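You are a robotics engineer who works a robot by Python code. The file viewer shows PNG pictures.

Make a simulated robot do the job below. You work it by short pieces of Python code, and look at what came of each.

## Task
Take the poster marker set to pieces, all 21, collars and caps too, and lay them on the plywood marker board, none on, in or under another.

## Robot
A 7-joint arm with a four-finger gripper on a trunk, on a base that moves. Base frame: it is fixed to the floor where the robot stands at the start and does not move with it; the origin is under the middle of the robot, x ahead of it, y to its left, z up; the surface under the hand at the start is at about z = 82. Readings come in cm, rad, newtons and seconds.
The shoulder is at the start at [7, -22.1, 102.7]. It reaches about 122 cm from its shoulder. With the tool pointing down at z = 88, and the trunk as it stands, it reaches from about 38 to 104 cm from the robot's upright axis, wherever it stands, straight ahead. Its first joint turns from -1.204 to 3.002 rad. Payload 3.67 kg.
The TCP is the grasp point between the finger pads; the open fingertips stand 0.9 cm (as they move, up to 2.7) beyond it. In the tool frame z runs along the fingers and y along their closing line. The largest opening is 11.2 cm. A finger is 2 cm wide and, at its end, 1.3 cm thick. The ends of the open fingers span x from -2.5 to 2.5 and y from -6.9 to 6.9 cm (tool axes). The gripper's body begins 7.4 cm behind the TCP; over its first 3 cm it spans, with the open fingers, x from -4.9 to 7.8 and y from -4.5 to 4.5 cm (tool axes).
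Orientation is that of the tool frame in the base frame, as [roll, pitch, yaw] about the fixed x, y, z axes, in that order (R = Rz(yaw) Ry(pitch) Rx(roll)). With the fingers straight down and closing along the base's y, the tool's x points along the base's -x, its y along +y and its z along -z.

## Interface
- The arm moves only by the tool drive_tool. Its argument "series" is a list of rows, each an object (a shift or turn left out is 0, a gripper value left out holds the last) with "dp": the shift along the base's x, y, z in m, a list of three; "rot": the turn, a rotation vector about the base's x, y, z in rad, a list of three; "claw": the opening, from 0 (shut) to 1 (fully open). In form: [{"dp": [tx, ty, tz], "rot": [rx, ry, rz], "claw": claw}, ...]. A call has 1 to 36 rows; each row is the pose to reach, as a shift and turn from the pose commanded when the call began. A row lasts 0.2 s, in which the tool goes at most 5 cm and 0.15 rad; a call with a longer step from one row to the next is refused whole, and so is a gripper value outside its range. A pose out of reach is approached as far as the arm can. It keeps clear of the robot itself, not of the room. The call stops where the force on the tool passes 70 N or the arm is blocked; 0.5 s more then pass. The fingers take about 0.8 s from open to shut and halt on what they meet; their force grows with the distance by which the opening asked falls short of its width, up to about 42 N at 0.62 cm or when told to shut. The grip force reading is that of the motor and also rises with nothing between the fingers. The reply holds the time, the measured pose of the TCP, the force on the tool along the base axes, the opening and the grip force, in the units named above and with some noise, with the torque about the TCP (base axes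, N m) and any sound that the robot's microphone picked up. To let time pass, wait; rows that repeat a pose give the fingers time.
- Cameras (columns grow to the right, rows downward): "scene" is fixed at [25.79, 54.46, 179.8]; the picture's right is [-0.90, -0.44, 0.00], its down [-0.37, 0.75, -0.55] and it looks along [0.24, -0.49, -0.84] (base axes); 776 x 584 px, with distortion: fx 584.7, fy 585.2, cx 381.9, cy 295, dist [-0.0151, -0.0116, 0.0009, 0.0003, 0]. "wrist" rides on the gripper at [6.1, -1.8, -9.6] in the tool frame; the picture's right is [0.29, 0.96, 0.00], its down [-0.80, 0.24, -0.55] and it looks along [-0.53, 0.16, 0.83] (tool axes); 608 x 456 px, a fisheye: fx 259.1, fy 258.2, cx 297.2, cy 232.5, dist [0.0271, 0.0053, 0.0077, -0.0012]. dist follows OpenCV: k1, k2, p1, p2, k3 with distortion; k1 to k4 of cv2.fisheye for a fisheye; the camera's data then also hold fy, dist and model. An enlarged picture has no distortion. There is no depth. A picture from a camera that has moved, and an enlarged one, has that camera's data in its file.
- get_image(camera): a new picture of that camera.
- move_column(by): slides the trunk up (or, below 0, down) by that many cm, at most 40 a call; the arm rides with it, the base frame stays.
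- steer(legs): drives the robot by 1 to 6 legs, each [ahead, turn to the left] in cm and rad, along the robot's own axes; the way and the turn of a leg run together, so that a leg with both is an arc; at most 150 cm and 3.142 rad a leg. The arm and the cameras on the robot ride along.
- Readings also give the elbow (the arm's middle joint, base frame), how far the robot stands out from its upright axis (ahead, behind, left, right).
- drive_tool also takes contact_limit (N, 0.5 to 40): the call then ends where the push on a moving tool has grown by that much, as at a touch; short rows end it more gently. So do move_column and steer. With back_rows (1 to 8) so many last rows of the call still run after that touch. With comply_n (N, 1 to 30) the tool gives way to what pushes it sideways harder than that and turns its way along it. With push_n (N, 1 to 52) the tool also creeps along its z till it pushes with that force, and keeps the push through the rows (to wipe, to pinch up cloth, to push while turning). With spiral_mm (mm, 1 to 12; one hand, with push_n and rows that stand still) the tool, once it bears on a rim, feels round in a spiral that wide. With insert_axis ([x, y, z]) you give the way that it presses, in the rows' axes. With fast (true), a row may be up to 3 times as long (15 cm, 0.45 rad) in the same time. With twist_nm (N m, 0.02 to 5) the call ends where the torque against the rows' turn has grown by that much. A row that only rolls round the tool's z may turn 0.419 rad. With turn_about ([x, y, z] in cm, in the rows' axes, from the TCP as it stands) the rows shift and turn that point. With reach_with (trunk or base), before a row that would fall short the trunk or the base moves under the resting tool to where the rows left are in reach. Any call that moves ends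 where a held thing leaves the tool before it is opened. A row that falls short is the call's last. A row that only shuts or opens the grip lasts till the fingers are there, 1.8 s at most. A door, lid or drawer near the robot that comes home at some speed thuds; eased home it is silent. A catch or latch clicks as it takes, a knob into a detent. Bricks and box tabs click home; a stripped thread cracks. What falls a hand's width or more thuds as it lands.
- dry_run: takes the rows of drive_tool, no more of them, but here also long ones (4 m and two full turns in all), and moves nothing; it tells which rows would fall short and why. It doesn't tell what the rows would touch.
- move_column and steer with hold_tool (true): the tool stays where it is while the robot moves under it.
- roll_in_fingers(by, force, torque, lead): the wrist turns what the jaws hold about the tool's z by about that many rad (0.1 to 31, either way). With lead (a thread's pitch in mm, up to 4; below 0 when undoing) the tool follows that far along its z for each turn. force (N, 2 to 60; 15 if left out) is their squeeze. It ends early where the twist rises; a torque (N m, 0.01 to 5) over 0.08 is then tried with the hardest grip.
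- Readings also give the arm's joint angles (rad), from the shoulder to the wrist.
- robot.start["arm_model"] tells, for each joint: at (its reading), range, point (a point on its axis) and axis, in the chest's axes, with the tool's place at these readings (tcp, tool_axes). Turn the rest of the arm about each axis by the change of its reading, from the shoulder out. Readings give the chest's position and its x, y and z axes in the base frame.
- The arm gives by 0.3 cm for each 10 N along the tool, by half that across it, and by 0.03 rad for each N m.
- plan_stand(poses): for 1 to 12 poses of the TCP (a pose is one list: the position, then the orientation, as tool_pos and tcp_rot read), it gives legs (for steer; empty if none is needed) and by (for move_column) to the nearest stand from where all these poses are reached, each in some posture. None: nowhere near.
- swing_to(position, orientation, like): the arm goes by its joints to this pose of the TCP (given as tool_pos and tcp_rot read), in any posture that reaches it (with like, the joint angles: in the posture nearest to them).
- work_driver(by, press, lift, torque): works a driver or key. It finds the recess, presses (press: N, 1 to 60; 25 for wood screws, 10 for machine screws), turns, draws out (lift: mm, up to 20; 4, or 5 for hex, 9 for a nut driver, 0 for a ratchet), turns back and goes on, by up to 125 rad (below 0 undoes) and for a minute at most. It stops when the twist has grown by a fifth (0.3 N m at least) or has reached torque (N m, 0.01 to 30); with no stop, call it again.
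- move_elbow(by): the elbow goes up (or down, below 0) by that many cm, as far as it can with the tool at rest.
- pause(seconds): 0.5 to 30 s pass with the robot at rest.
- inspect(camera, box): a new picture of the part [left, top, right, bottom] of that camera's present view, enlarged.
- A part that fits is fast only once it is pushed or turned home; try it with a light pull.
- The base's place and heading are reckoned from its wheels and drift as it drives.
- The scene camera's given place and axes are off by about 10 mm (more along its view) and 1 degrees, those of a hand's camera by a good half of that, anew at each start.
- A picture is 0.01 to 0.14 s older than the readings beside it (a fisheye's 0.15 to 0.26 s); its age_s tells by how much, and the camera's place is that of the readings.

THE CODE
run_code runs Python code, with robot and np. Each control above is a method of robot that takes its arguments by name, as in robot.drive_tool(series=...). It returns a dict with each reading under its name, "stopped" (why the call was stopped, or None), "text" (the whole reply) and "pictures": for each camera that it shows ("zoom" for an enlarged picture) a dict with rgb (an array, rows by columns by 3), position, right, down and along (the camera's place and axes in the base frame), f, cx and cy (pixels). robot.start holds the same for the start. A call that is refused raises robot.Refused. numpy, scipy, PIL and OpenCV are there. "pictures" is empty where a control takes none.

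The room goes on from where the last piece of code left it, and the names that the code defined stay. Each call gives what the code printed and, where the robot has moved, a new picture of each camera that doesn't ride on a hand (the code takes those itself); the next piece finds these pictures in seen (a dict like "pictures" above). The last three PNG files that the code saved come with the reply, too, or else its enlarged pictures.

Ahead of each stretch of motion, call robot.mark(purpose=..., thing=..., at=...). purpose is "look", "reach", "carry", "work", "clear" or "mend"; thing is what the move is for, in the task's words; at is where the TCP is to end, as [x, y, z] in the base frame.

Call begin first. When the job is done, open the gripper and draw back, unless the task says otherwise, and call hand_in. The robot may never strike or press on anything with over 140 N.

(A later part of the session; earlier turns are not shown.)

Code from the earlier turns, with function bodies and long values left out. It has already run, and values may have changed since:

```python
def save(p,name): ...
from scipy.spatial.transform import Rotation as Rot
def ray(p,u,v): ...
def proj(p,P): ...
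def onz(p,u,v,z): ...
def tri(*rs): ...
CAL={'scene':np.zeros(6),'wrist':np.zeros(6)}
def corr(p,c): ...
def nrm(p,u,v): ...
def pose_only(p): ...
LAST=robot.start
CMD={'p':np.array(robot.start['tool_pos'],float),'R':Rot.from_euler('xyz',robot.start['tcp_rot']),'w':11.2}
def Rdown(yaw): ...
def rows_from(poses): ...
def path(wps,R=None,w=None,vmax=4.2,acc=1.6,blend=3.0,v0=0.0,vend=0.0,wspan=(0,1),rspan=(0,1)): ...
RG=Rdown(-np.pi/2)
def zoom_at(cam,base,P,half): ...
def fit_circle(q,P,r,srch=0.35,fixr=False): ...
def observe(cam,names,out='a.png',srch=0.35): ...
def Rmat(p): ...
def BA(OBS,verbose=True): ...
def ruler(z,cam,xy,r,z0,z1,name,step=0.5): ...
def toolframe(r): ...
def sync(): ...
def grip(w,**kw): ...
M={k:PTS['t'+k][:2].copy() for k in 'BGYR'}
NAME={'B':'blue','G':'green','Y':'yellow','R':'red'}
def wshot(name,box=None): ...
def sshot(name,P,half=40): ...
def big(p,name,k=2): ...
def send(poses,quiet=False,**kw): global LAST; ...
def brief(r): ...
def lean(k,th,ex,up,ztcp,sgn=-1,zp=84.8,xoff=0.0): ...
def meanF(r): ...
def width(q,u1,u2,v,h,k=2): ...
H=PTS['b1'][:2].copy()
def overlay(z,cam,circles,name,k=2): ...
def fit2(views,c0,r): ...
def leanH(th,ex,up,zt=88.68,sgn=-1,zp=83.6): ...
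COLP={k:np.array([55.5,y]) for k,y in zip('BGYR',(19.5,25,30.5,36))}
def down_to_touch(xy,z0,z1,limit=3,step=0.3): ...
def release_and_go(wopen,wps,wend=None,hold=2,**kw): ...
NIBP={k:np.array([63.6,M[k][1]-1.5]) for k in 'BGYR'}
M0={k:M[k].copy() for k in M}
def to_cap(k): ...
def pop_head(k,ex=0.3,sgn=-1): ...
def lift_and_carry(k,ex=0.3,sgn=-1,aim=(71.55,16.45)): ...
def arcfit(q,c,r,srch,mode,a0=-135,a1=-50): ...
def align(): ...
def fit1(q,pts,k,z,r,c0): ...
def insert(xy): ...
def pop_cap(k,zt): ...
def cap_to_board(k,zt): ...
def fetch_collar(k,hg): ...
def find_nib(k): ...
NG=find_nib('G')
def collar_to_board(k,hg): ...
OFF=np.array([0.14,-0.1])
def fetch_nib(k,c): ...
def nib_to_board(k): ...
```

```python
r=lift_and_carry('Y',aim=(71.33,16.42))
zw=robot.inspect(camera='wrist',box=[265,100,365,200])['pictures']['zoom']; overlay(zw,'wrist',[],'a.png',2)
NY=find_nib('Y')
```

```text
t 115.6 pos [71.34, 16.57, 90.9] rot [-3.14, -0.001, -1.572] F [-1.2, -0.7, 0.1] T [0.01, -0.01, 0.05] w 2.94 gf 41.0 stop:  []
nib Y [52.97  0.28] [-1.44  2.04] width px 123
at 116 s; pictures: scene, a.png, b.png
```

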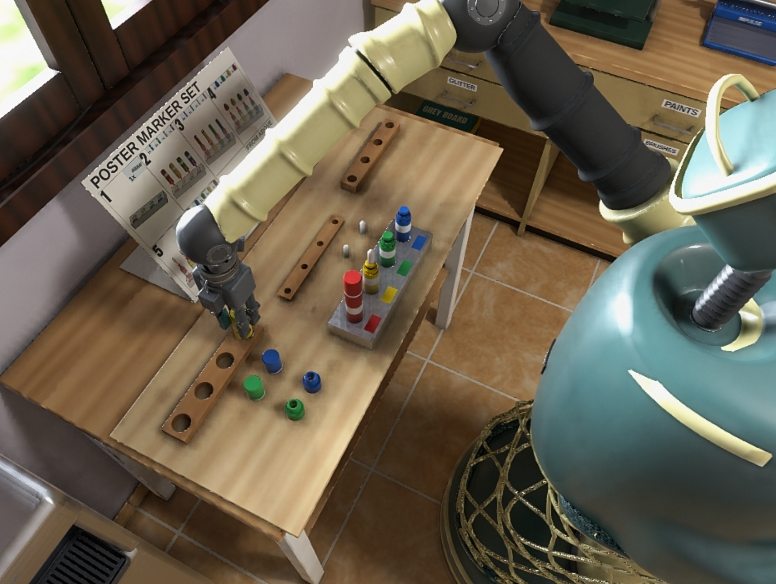

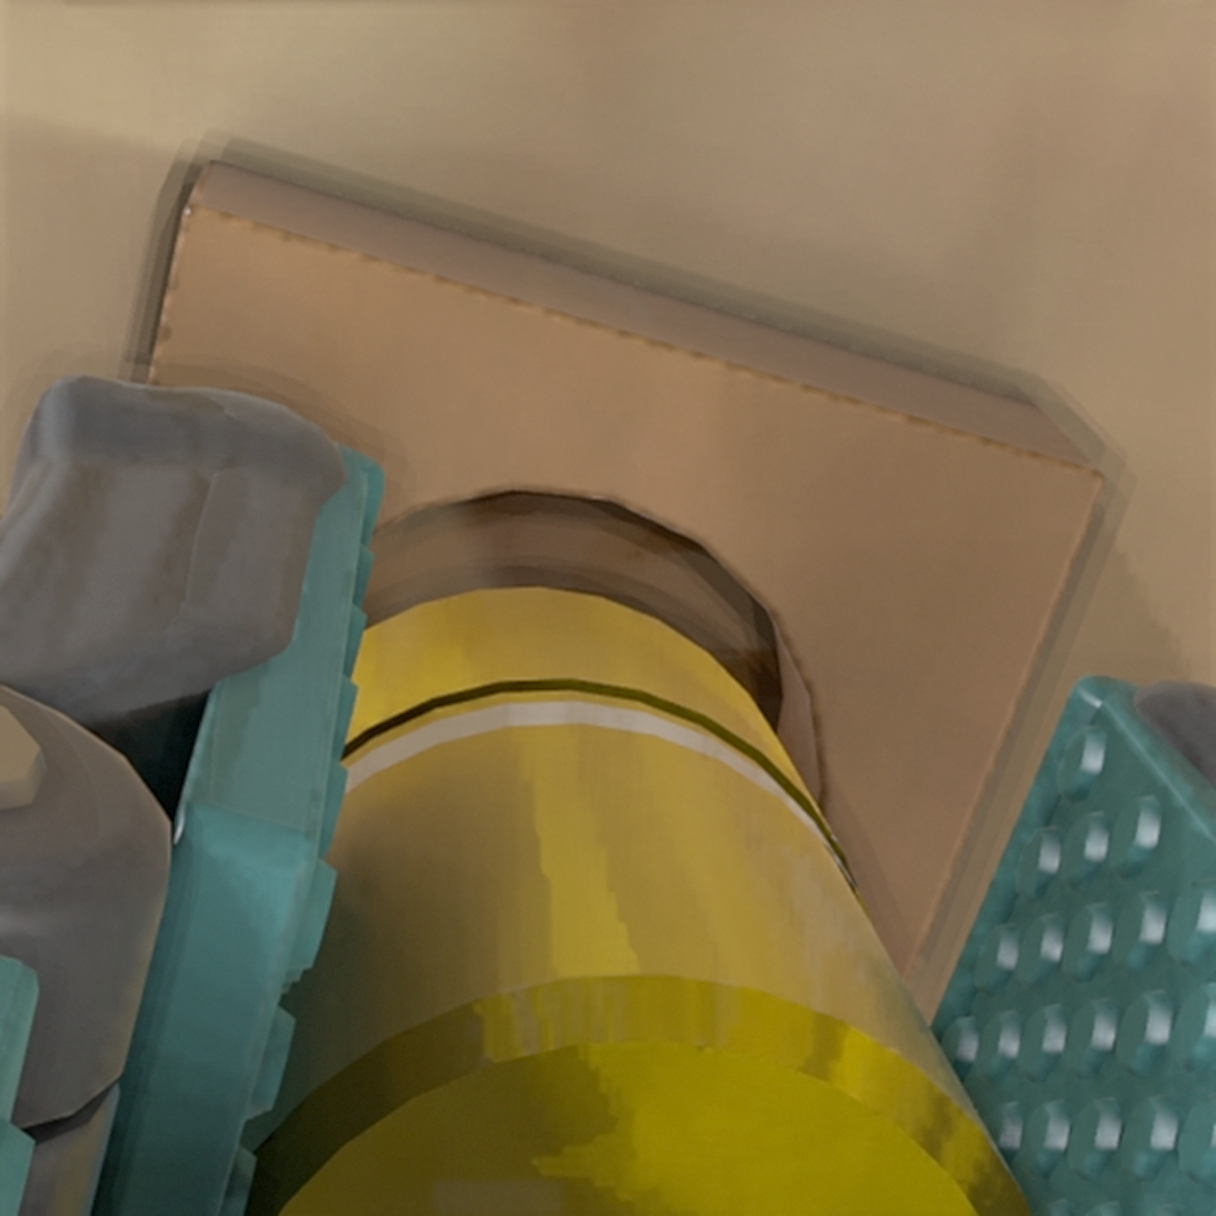

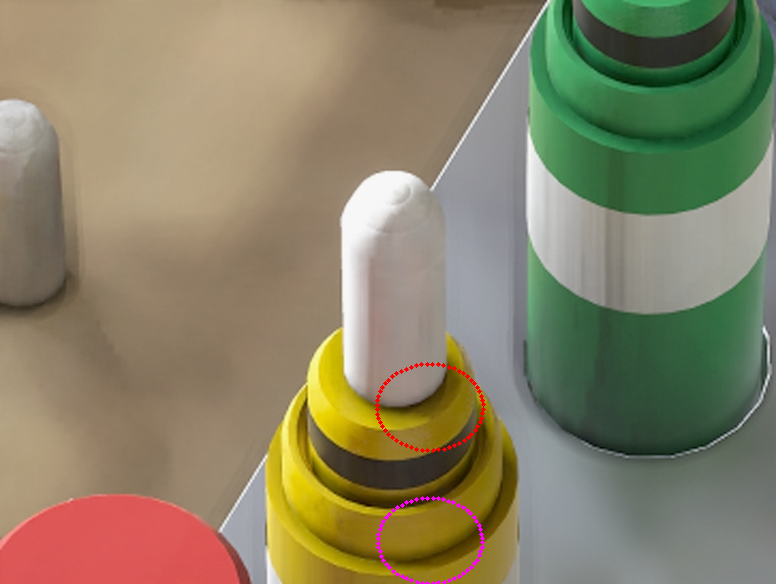

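```python
z=sshot('b.png',[*M0['Y'],96],16); NY=onz(corr(z,CAL['scene']),395,368,94.6)[:2]; print(NY,NY-M0['Y'])
q=corr(zw,CAL['wrist']); p_,R_=toolframe(LAST)
h=fit1(q,[(385,530),(450,505),(515,491),(605,500),(700,543),(772,612),(813,695),(823,790)],2,84.3,1.65,[71.4,16.4])
c=fit1(q,[(368,627),(420,603),(470,591),(540,587),(600,597),(660,622),(720,662),(770,716)],2,p_[2]-6.15,1.575,[71.4,16.4])
s=fit1(q,[(347,750),(410,716),(480,691),(550,684),(630,692),(700,720),(770,766),(825,830)],2,p_[2]-3.95,1.56,[71.4,16.4])
print('hole',h,'collar',c,'seam',s,'tcp',p_)
zt_=robot.inspect(camera='wrist',box=[255,160,385,280])['pictures']['zoom']; qt=corr(zt_,CAL['wrist'])
f=fit_circle(qt,p_+[0,-0.3,0.3],1.4,0.3); print(f)
overlay(zt_,'wrist',[(f[0],f[1],(255,0,255)),(p_+[0,0,0.3],1.4,(0,255,255))],'a.png',2)
z=sshot('b.png',[*H,87],22); overlay(z,'scene',[((*c[0],p_[2]-6.15),1.575,(0,255,255)),(f[0],f[1],(255,0,255))],'b.png',2)
```

```text
[54.44 -1.72] [0.03 0.03]
hole (array([71.33, 16.42]), np.float64(0.009887132870679993)) collar (array([71.31, 16.71]), np.float64(0.019230056014923003)) seam (array([71.33, 16.57]), np.float64(0.007969795826286319)) tcp [71.34 16.57 90.9 ]
(array([71.4 , 16.22, 91.2 ]), np.float64(1.527395887265002), np.float64(0.7666666666666667))
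at 116 s; pictures: a.png, b.png
```

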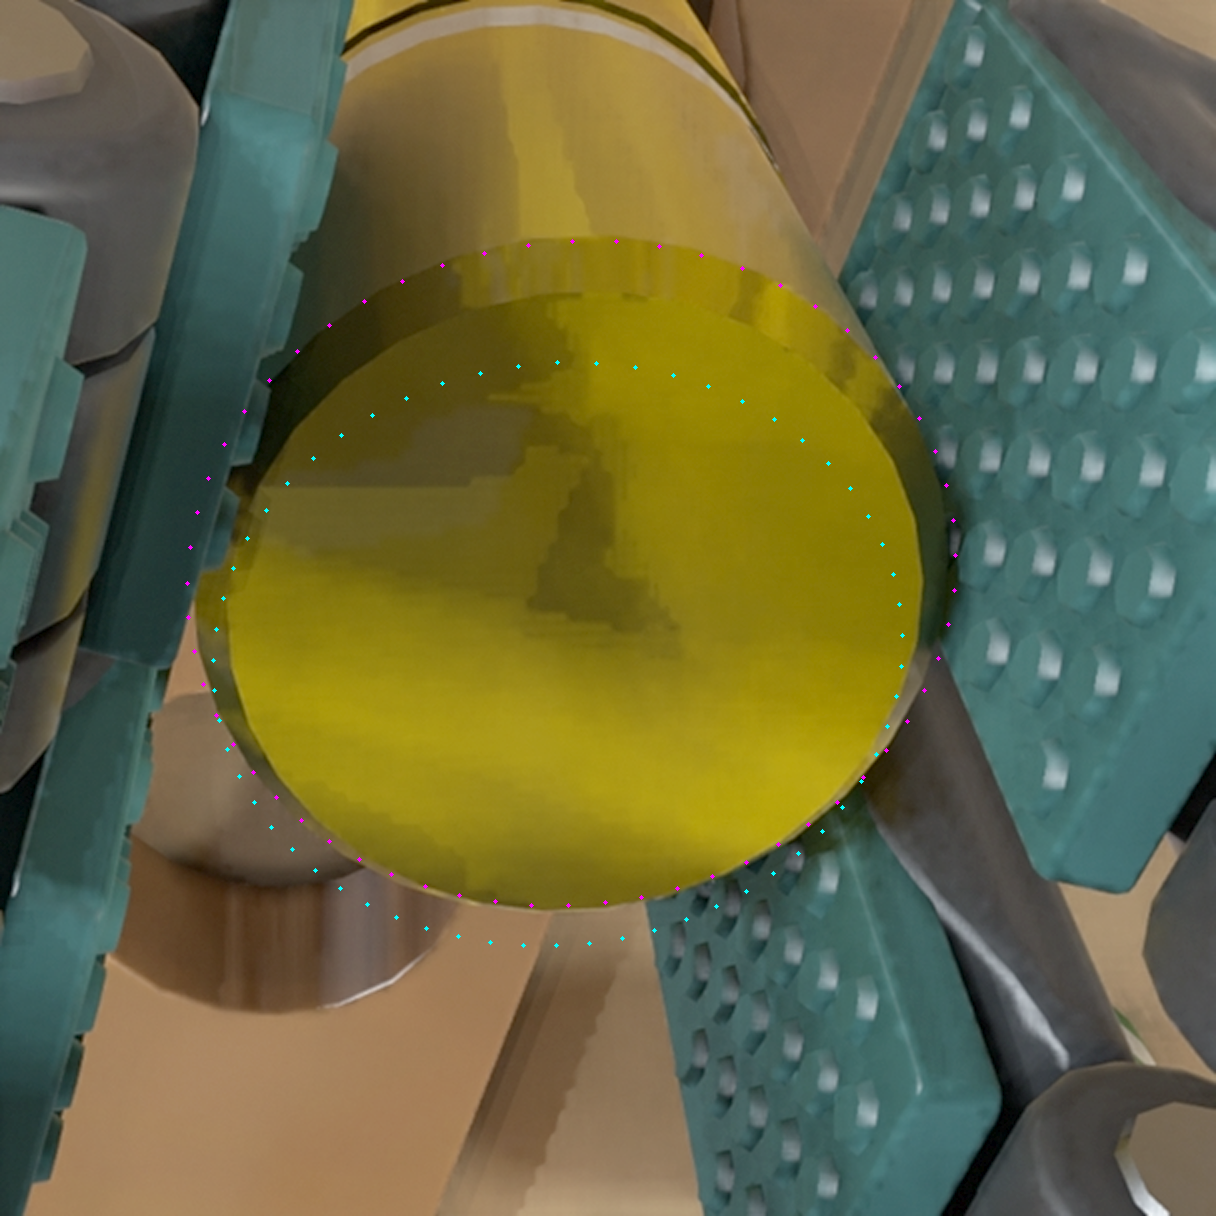

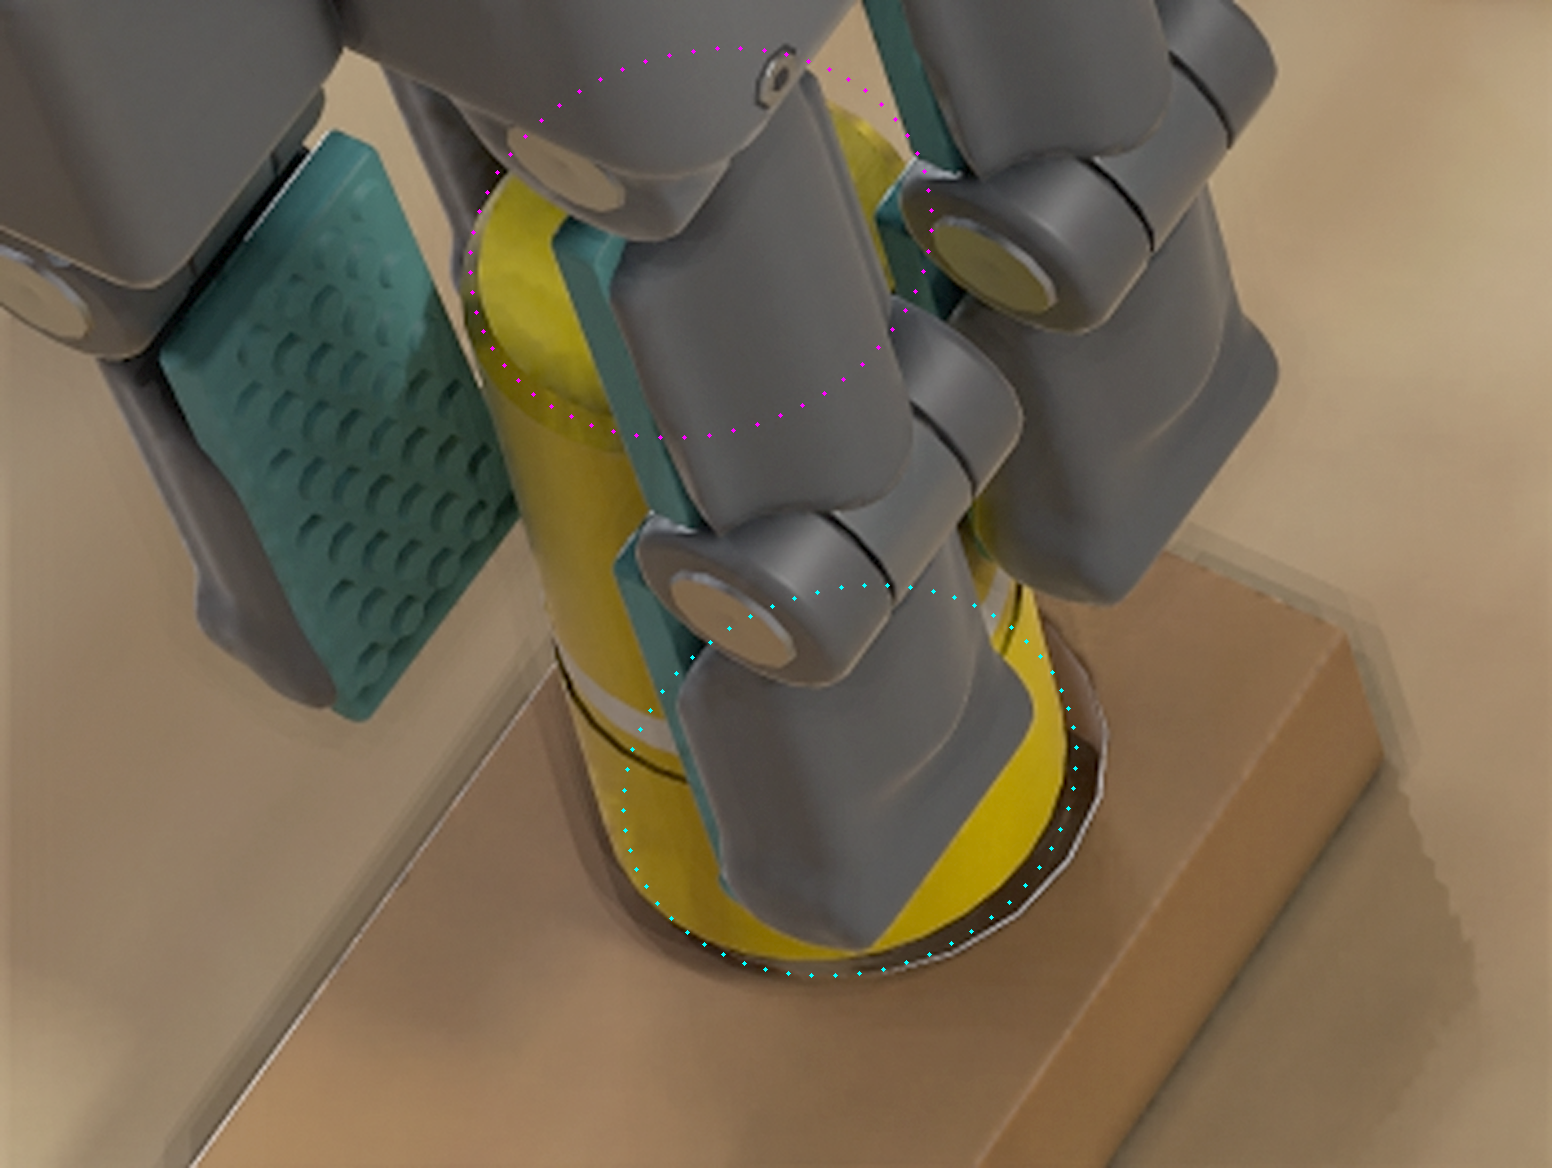

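```python
RY=Rot.from_rotvec([-0.06,0,0])*RG
r=send([((71.34,16.47,90.8),Rot.from_rotvec([-0.03,0,0])*RG,None),((71.35,16.50,90.62),RY,None)])
r=send([(CMD['p'],RY,None)]*2,push_n=7,spiral_mm=3,insert_axis=[0,0,-1])
sshot('b.png',[*H,86],20)
```

```text
t 116.3 pos [71.22, 16.6, 90.7] rot [-3.138, -0.062, -1.572] F [-0.9, -0.2, -0.7] T [-0.01, -0.03, 0.0] w 2.94 gf 40.7 stop:  []
t 120.8 pos [71.38, 16.69, 88.74] rot [-3.137, -0.072, -1.573] F [-0.1, -0.5, 0.4] T [0.01, 0.0, 0.0] w 2.94 gf 41.1 stop: stopped in row 2: it sank and bears again, or is held from two sides; the c ['mean force: [0.03, -0.35, 3.58]', 'the tool went since the first touch: [0.1, 0.1, -1.8]']
at 121 s; pictures: scene, b.png
```

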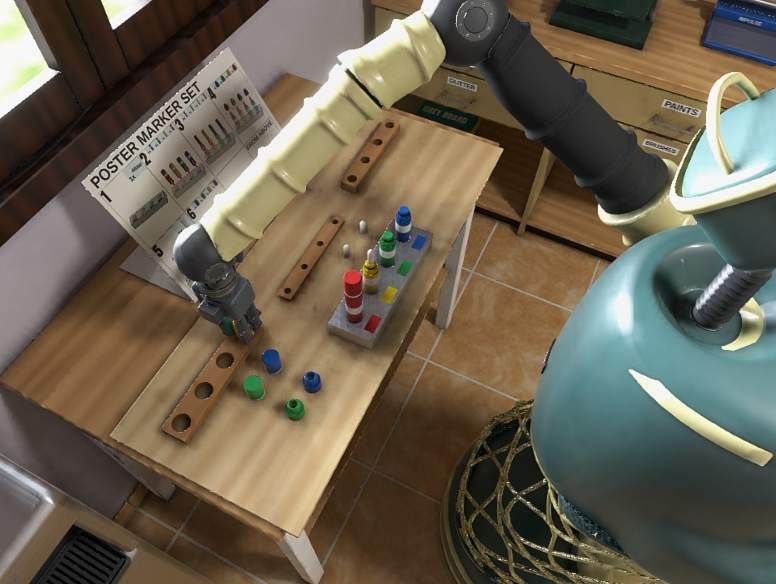

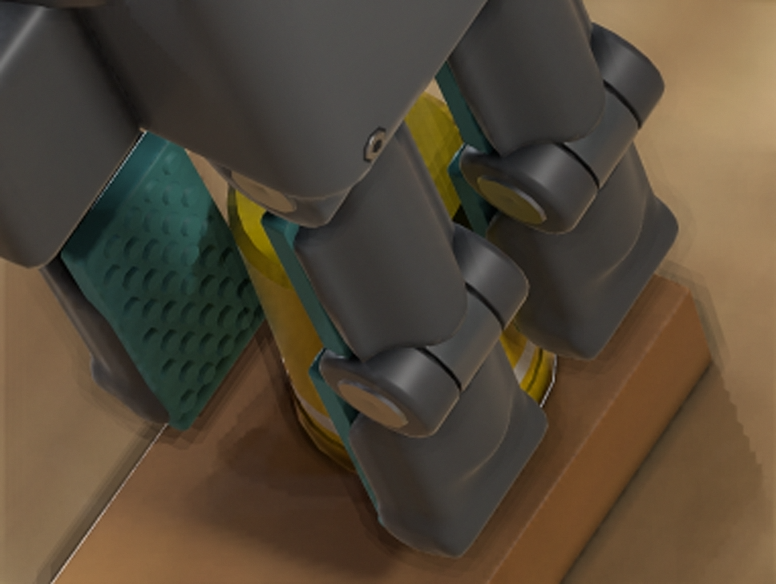

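```python
HC=np.array([71.37,16.36]); ZT=88.6
robot.mark(purpose='mend',thing='yellow cap, slipped askew in the fingers',at=[*HC,ZT])
r=send([(CMD['p'],CMD['R'],3.6),(CMD['p'],CMD['R'],3.6),((71.37,16.5,88.67),Rot.from_rotvec([-0.03,0,0])*RG,3.6),((*HC,ZT),RG,3.6),((*HC,ZT),RG,3.6),((*HC,ZT),RG,2.3),((*HC,ZT),RG,2.3)])
zw=robot.inspect(camera='wrist',box=[255,110,385,270])['pictures']['zoom']; save(zw,'a.png')
if r['gripper_width']<2.96 and r['grip_force']>25:
    r=pop_cap('Y',ZT)
sshot('b.png',[*H,86],20)
```

```text
t 123.1 pos [71.31, 16.43, 88.43] rot [3.141, 0.003, -1.575] F [-0.8, -0.9, -0.3] T [-0.05, -0.01, 0.0] w 2.9 gf 36.2 stop:  ['mean force: [-0.19, -0.04, 0.02]']
t 125.3 pos [71.3, 15.56, 88.9] rot [3.137, 0.19, -1.57] F [0.2, 14.3, -3.1] T [0.28, -0.01, -0.04] w 2.88 gf 35.2 stop:  ['heard: pop']
at 125 s; pictures: scene, a.png, b.png
```

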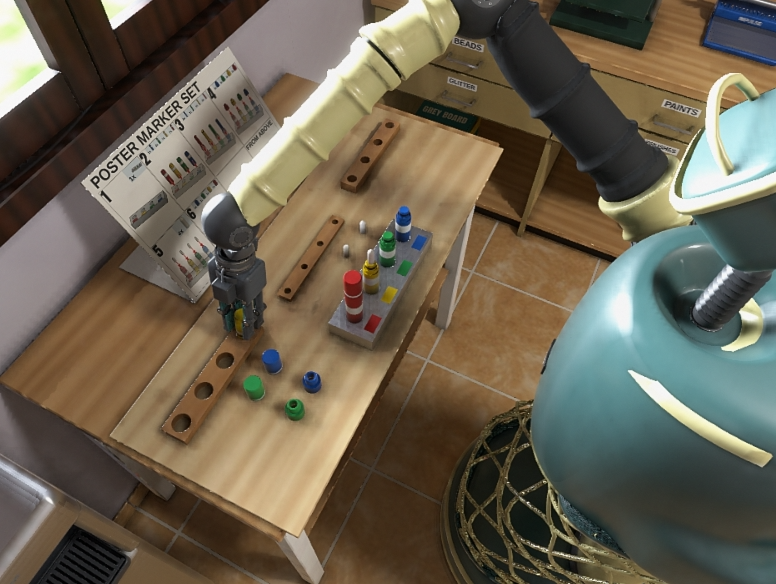

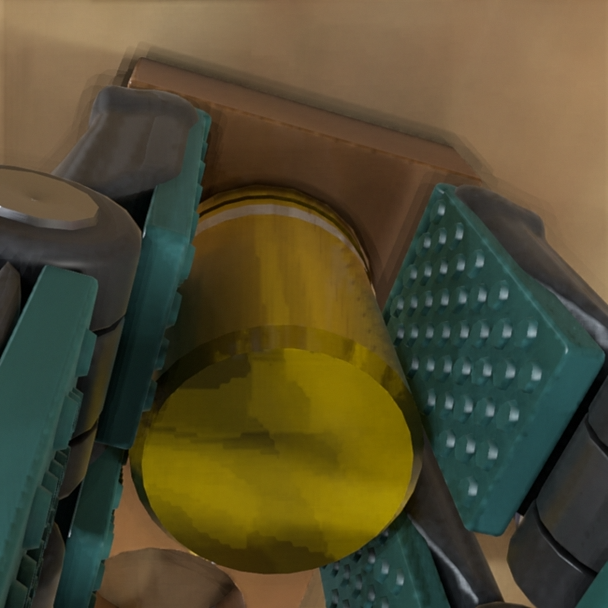

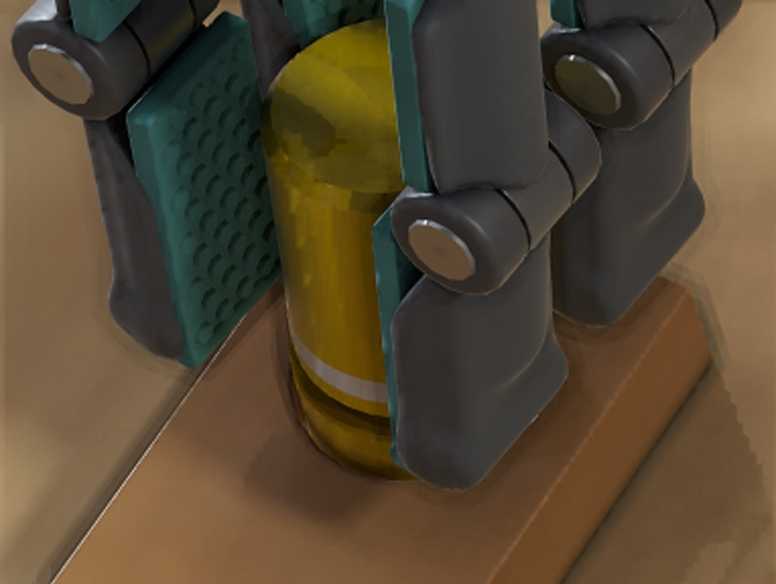

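```python
r=cap_to_board('Y',ZT)
assert r['stopped'] and 86.1<r['tool_pos'][2]<86.8
HG=np.array([71.44,16.33])
r=fetch_collar('Y',HG)
wshot('a.png',[245,90,385,260])
```

```text
t 128.8 pos [63.57, 30.5, 86.99] rot [3.138, 0.002, -1.569] F [0.4, -0.2, -1.2] T [-0.03, 0.0, 0.0] w 2.88 gf 35.2 stop:  []
t 130.1 pos [63.51, 30.45, 86.25] rot [3.139, 0.003, -1.569] F [-0.6, -0.4, 2.3] T [-0.02, -0.03, 0.0] w 2.88 gf 34.9 stop: stopped in row 4: the force on the tool changed by as much as was asked; th []
t 133.2 pos [71.31, 16.23, 87.91] rot [3.139, 0.004, -1.57] F [0.3, -0.4, -0.1] T [-0.02, 0.0, -0.01] w 3.17 gf 0.1 stop:  []
t 134.3 pos [71.43, 16.23, 87.81] rot [3.139, 0.007, -1.568] F [-1.2, 3.1, 1.5] T [0.05, 0.1, -0.02] w 1.78 gf 24.0 stop:  ['mean force: [-0.11, 1.21, 0.14]']
at 134 s; pictures: scene, a.png
```

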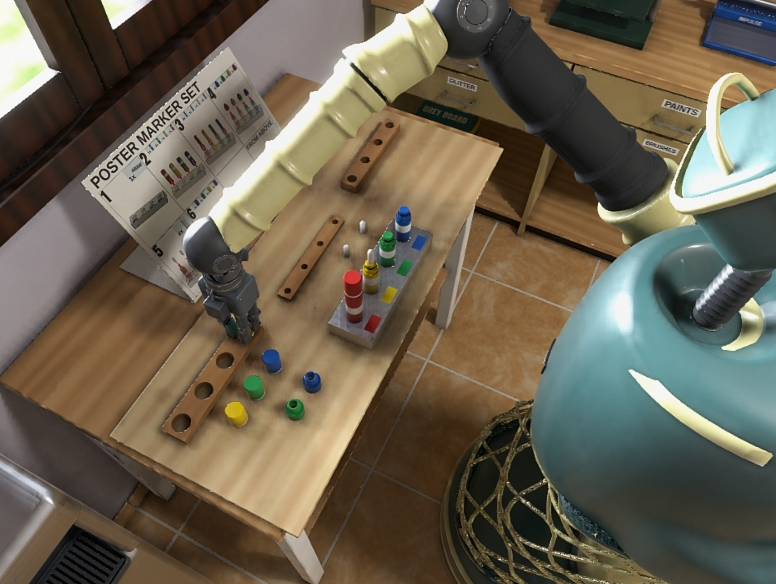

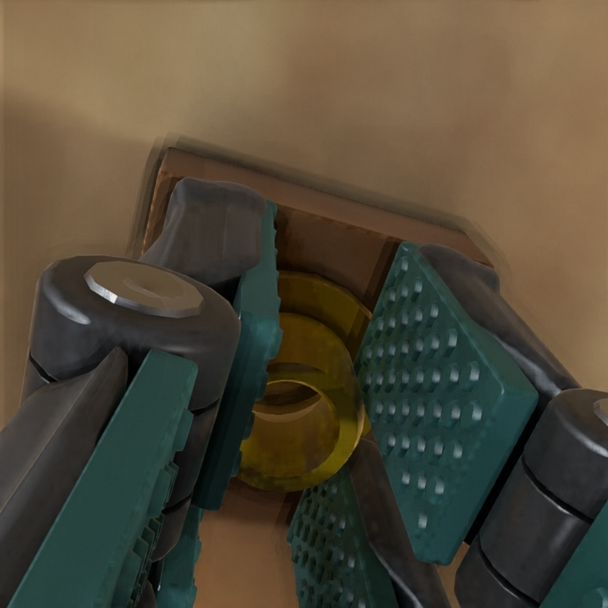

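```python
r=collar_to_board('Y',HG+[0,0.05])
assert r['stopped'] and 87.4<r['tool_pos'][2]<88.1
OFF=np.array([0.09,0.02])
r=fetch_nib('Y',NY+[0.02,0])
sshot('b.png',[*NY,97],26)
```

```text
t 137.0 pos [55.48, 30.52, 88.36] rot [3.14, 0.003, -1.571] F [0.0, 0.5, 0.7] T [0.0, -0.01, -0.01] w 1.78 gf 24.2 stop:  []
t 138.2 pos [55.49, 30.48, 87.95] rot [3.14, 0.003, -1.571] F [0.2, 0.5, 0.5] T [0.02, 0.01, 0.0] w 1.78 gf 24.6 stop: stopped in row 4: the force on the tool changed by as much as was asked; th []
t 142.6 pos [54.53, -3.14, 97.97] rot [3.138, 0.003, -1.571] F [0.0, 0.7, 0.6] T [0.0, 0.01, -0.01] w 3.01 gf 0.1 stop:  []
t 144.9 pos [54.53, -3.14, 97.99] rot [3.138, 0.004, -1.571] F [-0.3, 0.1, 0.9] T [0.0, -0.02, -0.01] w 1.18 gf 19.4 stop:  ['mean force: [0.27, 0.04, 0.24]']
at 145 s; pictures: scene, b.png
```

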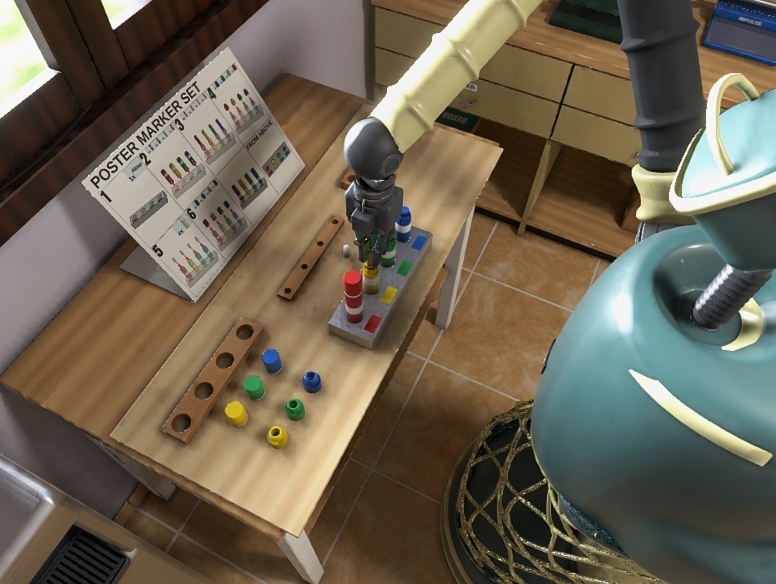

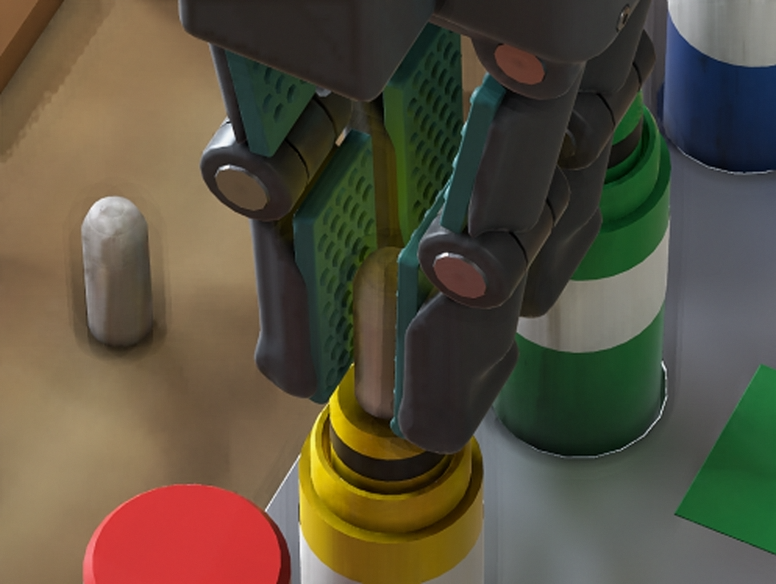

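```python
r=nib_to_board('Y')
M['R']=M0['R']+[0.03,-0.14]
r=to_cap('R')
zw=robot.inspect(camera='wrist',box=[255,110,385,270])['pictures']['zoom']; save(zw,'a.png')
sshot('b.png',[59,0,91],50)
```

```text
t 147.2 pos [63.61, -3.28, 86.78] rot [3.138, 0.004, -1.571] F [0.4, 0.8, -0.1] T [-0.02, 0.0, 0.03] w 1.18 gf 18.5 stop:  []
t 148.6 pos [63.78, -3.29, 86.07] rot [3.138, 0.004, -1.571] F [0.4, -0.1, 0.8] T [-0.01, -0.01, -0.01] w 1.18 gf 19.4 stop: stopped in row 5: the force on the tool changed by as much as was asked; th []
t 149.5 pos [63.77, -3.24, 86.05] rot [3.138, 0.004, -1.571] F [0.0, -0.2, -0.3] T [0.0, 0.0, 0.03] w 2.95 gf 0.0 stop:  ['mean force: [-0.36, 0.29, -0.02]']
t 152.2 pos [54.34, 5.22, 98.45] rot [3.138, 0.003, -1.571] F [-0.5, 0.6, 0.6] T [0.05, 0.03, -0.02] w 5.14 gf 0.1 stop:  []
t 153.5 pos [54.34, 5.24, 98.44] rot [3.138, 0.001, -1.571] F [-0.9, -0.1, -0.3] T [0.0, -0.02, 0.01] w 2.98 gf 40.9 stop:  ['mean force: [-0.02, -0.12, 0.42]']
at 154 s; pictures: scene, a.png, b.png
```

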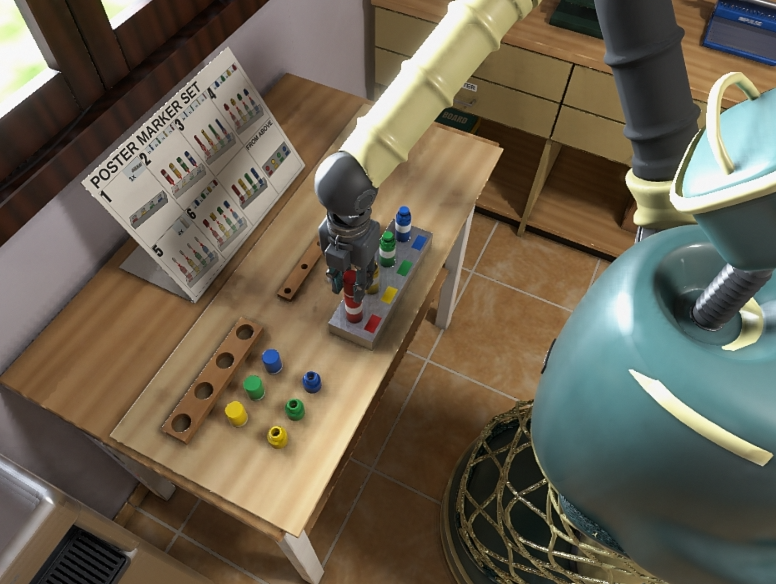

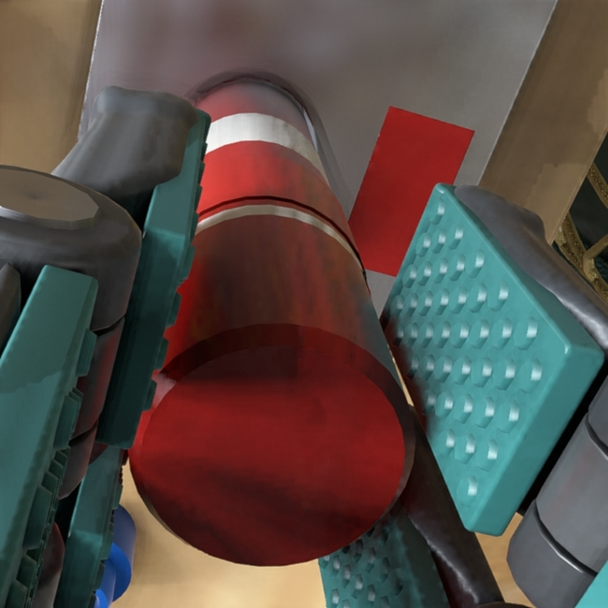

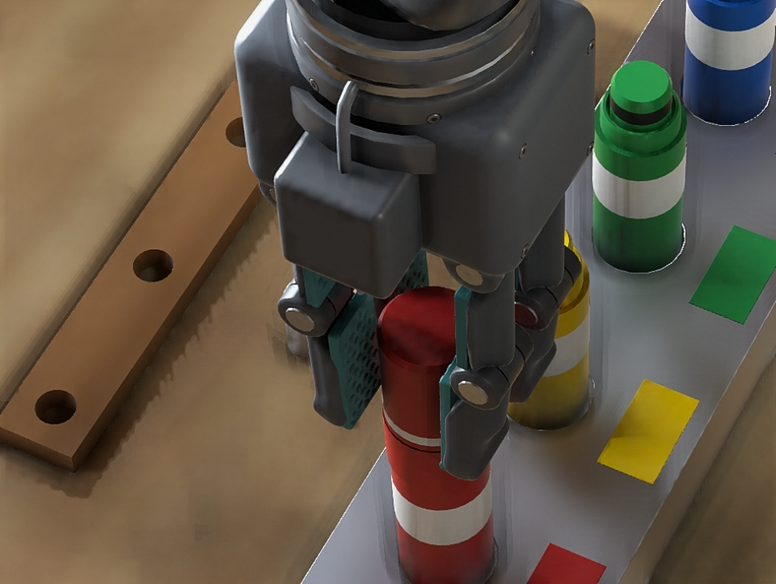

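```python
r=pop_head('R',ex=0.2)
zw=robot.inspect(camera='wrist',box=[255,110,385,270])['pictures']['zoom']; save(zw,'a.png')
sshot('b.png',[*M['R'],93],32)
```

```text
t 155.4 pos [54.36, 4.08, 98.72] rot [3.138, 0.074, -1.571] F [-0.8, 3.9, -1.0] T [0.18, -0.05, -0.01] w 2.98 gf 40.3 stop:  ['heard: pop']
at 155 s; pictures: scene, a.png, b.png
```

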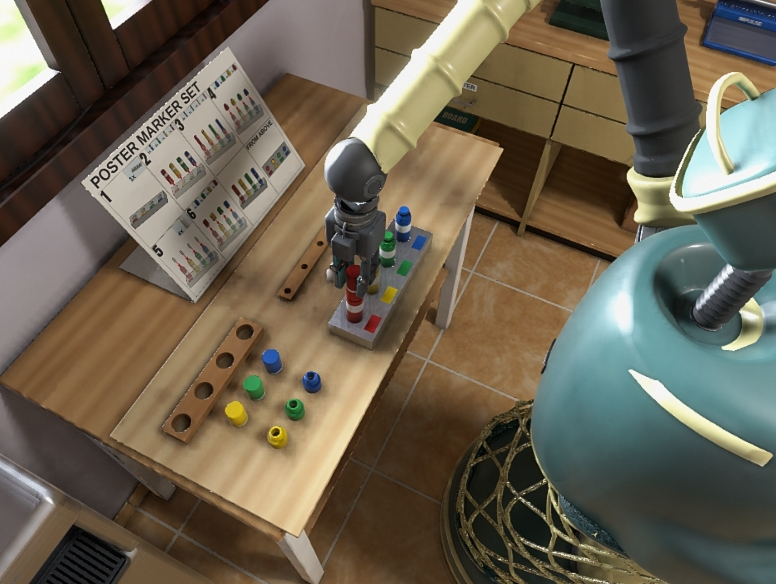

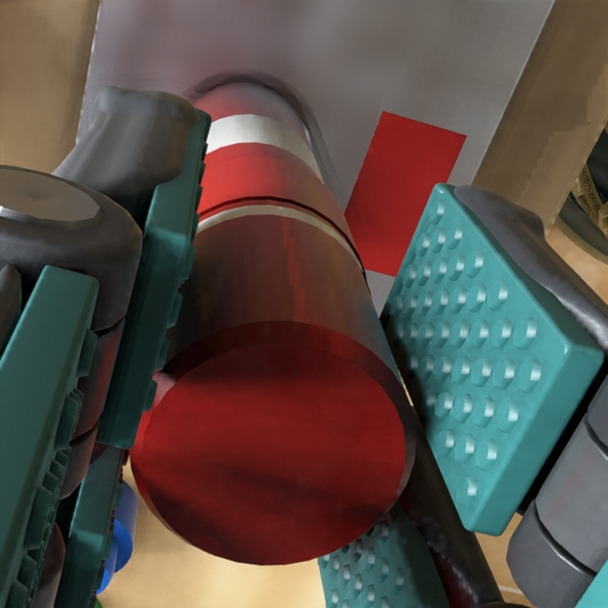

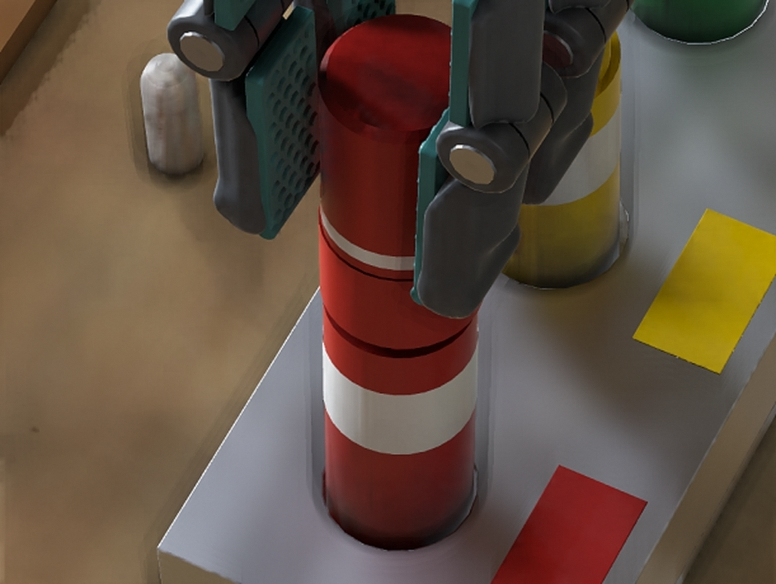

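```python
r=lift_and_carry('R',ex=0.2,aim=(71.3,16.42))
zw=robot.inspect(camera='wrist',box=[265,100,365,200])['pictures']['zoom']; overlay(zw,'wrist',[],'a.png',2)
zn=sshot('b.png',[*M0['R'],96],16)
```

```text
t 160.1 pos [71.25, 16.53, 91.05] rot [3.139, 0.003, -1.572] F [-0.1, 0.6, 0.4] T [0.02, 0.01, -0.02] w 2.98 gf 40.2 stop:  []
at 160 s; pictures: scene, a.png, b.png
```

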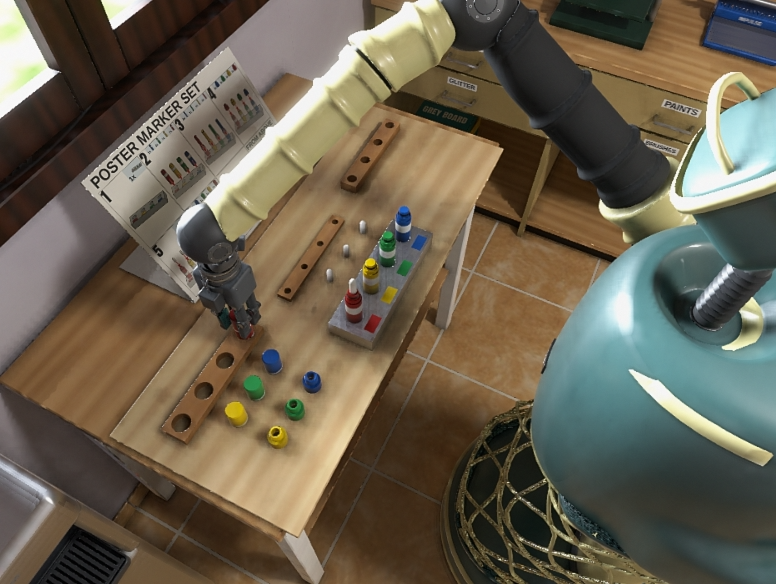

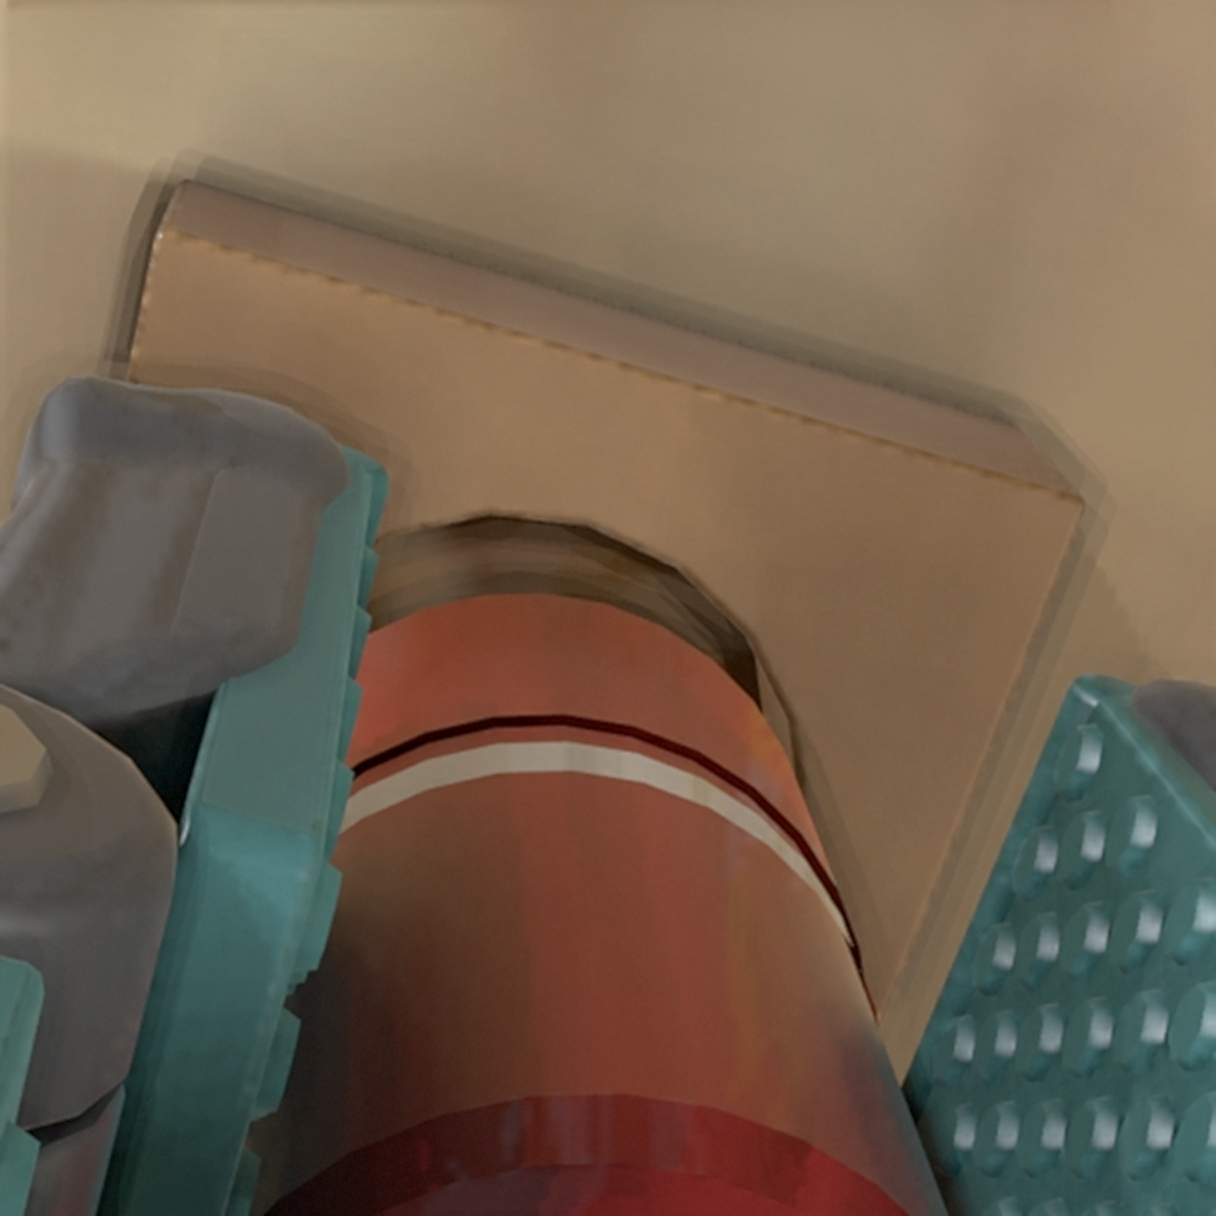

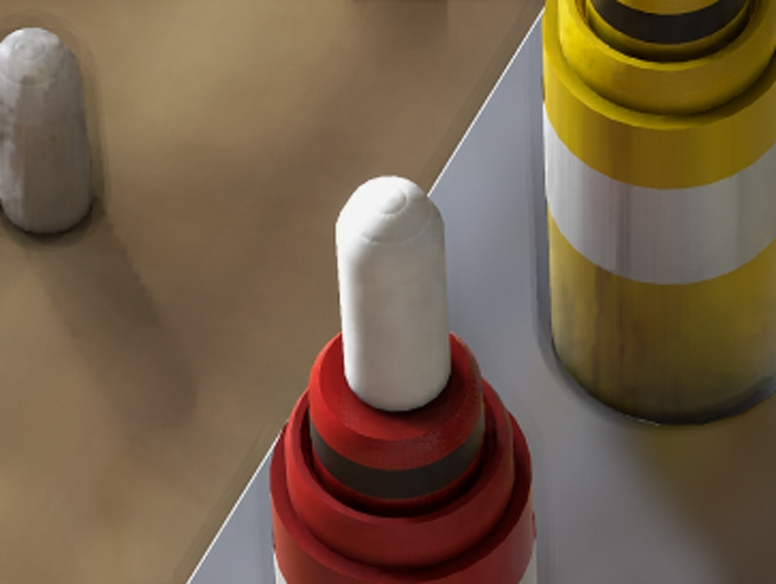

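```python
NR=onz(corr(zn,CAL['scene']),397,368,94.6)[:2]; print(NR,NR-M0['R'])
q=corr(zw,CAL['wrist']); p_,R_=toolframe(LAST)
h=fit1(q,[(382,536),(430,526),(490,515),(585,525),(680,567),(750,636),(790,718),(800,780)],2,84.3,1.65,[71.4,16.4])
c=fit1(q,[(372,631),(420,610),(470,597),(535,593),(600,603),(660,626),(715,661),(760,709)],2,p_[2]-6.05,1.575,[71.4,16.4])
d=h[0]-c[0]; print(h,c,d)
assert np.linalg.norm(d)<0.5
xy=CMD['p'][:2]+d
r=send([((*xy,90.7),RG,None),((*xy,90.5),RG,None)])
r=send([(CMD['p'],RG,None)]*2,push_n=7,spiral_mm=3)
assert r['tool_pos'][2]<89.0
HC=np.array(r['tool_pos'][:2]); ZT=r['tool_pos'][2]+0.02
r=pop_cap('R',ZT)
sshot('b.png',[*H,86],20)
```

```text
[54.38  5.22] [ 0.05 -0.04]
(array([71.31, 16.44]), np.float64(0.027958724666212298)) (array([71.22, 16.56]), np.float64(0.009092768925902162)) [ 0.08 -0.13]
t 160.9 pos [71.41, 16.34, 90.65] rot [3.139, 0.003, -1.572] F [-0.5, 0.1, 0.3] T [0.01, -0.02, -0.03] w 2.98 gf 40.4 stop:  []
t 179.2 pos [71.24, 16.21, 88.69] rot [-3.137, 0.002, -1.539] F [-0.2, -3.0, 8.1] T [-0.14, 0.02, -0.03] w 2.98 gf 40.6 stop:  ['mean force: [0.49, 0.09, 5.38]', 'the tool went since the first touch: [-0.1, -0.04, -0.02]']
t 181.5 pos [71.31, 15.45, 88.81] rot [-3.14, 0.191, -1.563] F [3.2, 12.9, -5.5] T [0.35, -0.2, 0.02] w 2.98 gf 40.8 stop:  []
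at 182 s; pictures: scene, b.png
```

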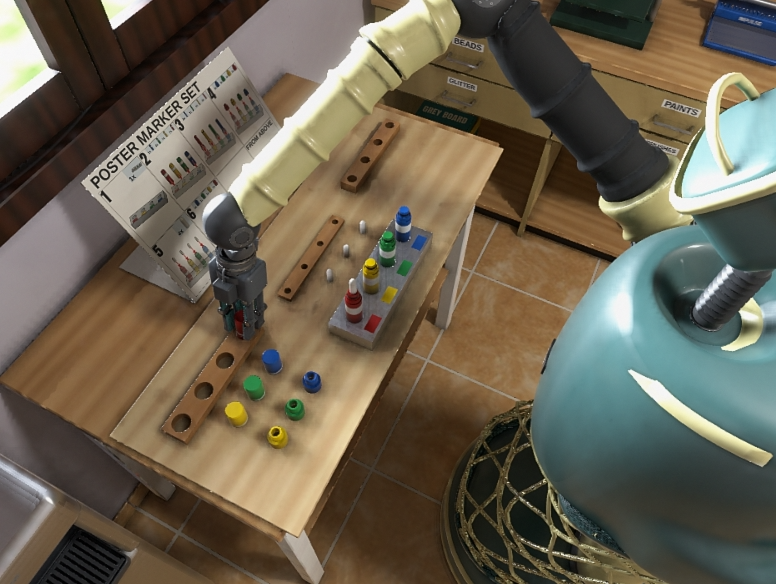

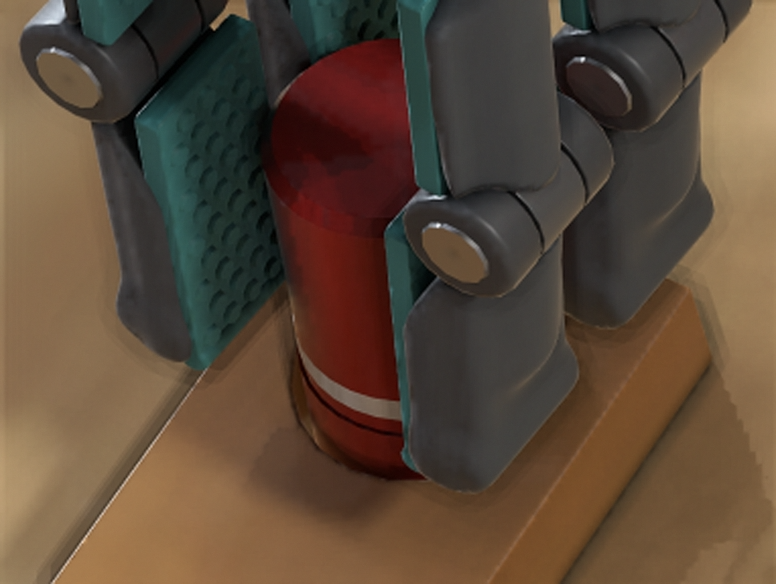

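```python
HC=HC+[0.1,0.03]
r=send([leanH(t,e,u,ZT) for t,e,u in[(0.183,0.25,0.65),(0.186,0.25,0.8),(0.186,0.25,0.9),(0.186,0.25,0.9)]],contact_limit=18)
sshot('b.png',[*H,86],20)
zw=robot.inspect(camera='wrist',box=[255,110,385,270])['pictures']['zoom']; save(zw,'a.png')
```

```text
t 182.5 pos [71.43, 15.45, 89.15] rot [3.141, 0.199, -1.561] F [-1.0, 10.0, -3.0] T [0.2, 0.02, 0.0] w 2.98 gf 41.0 stop:  ['heard: pop']
at 183 s; pictures: scene, b.png, a.png
```

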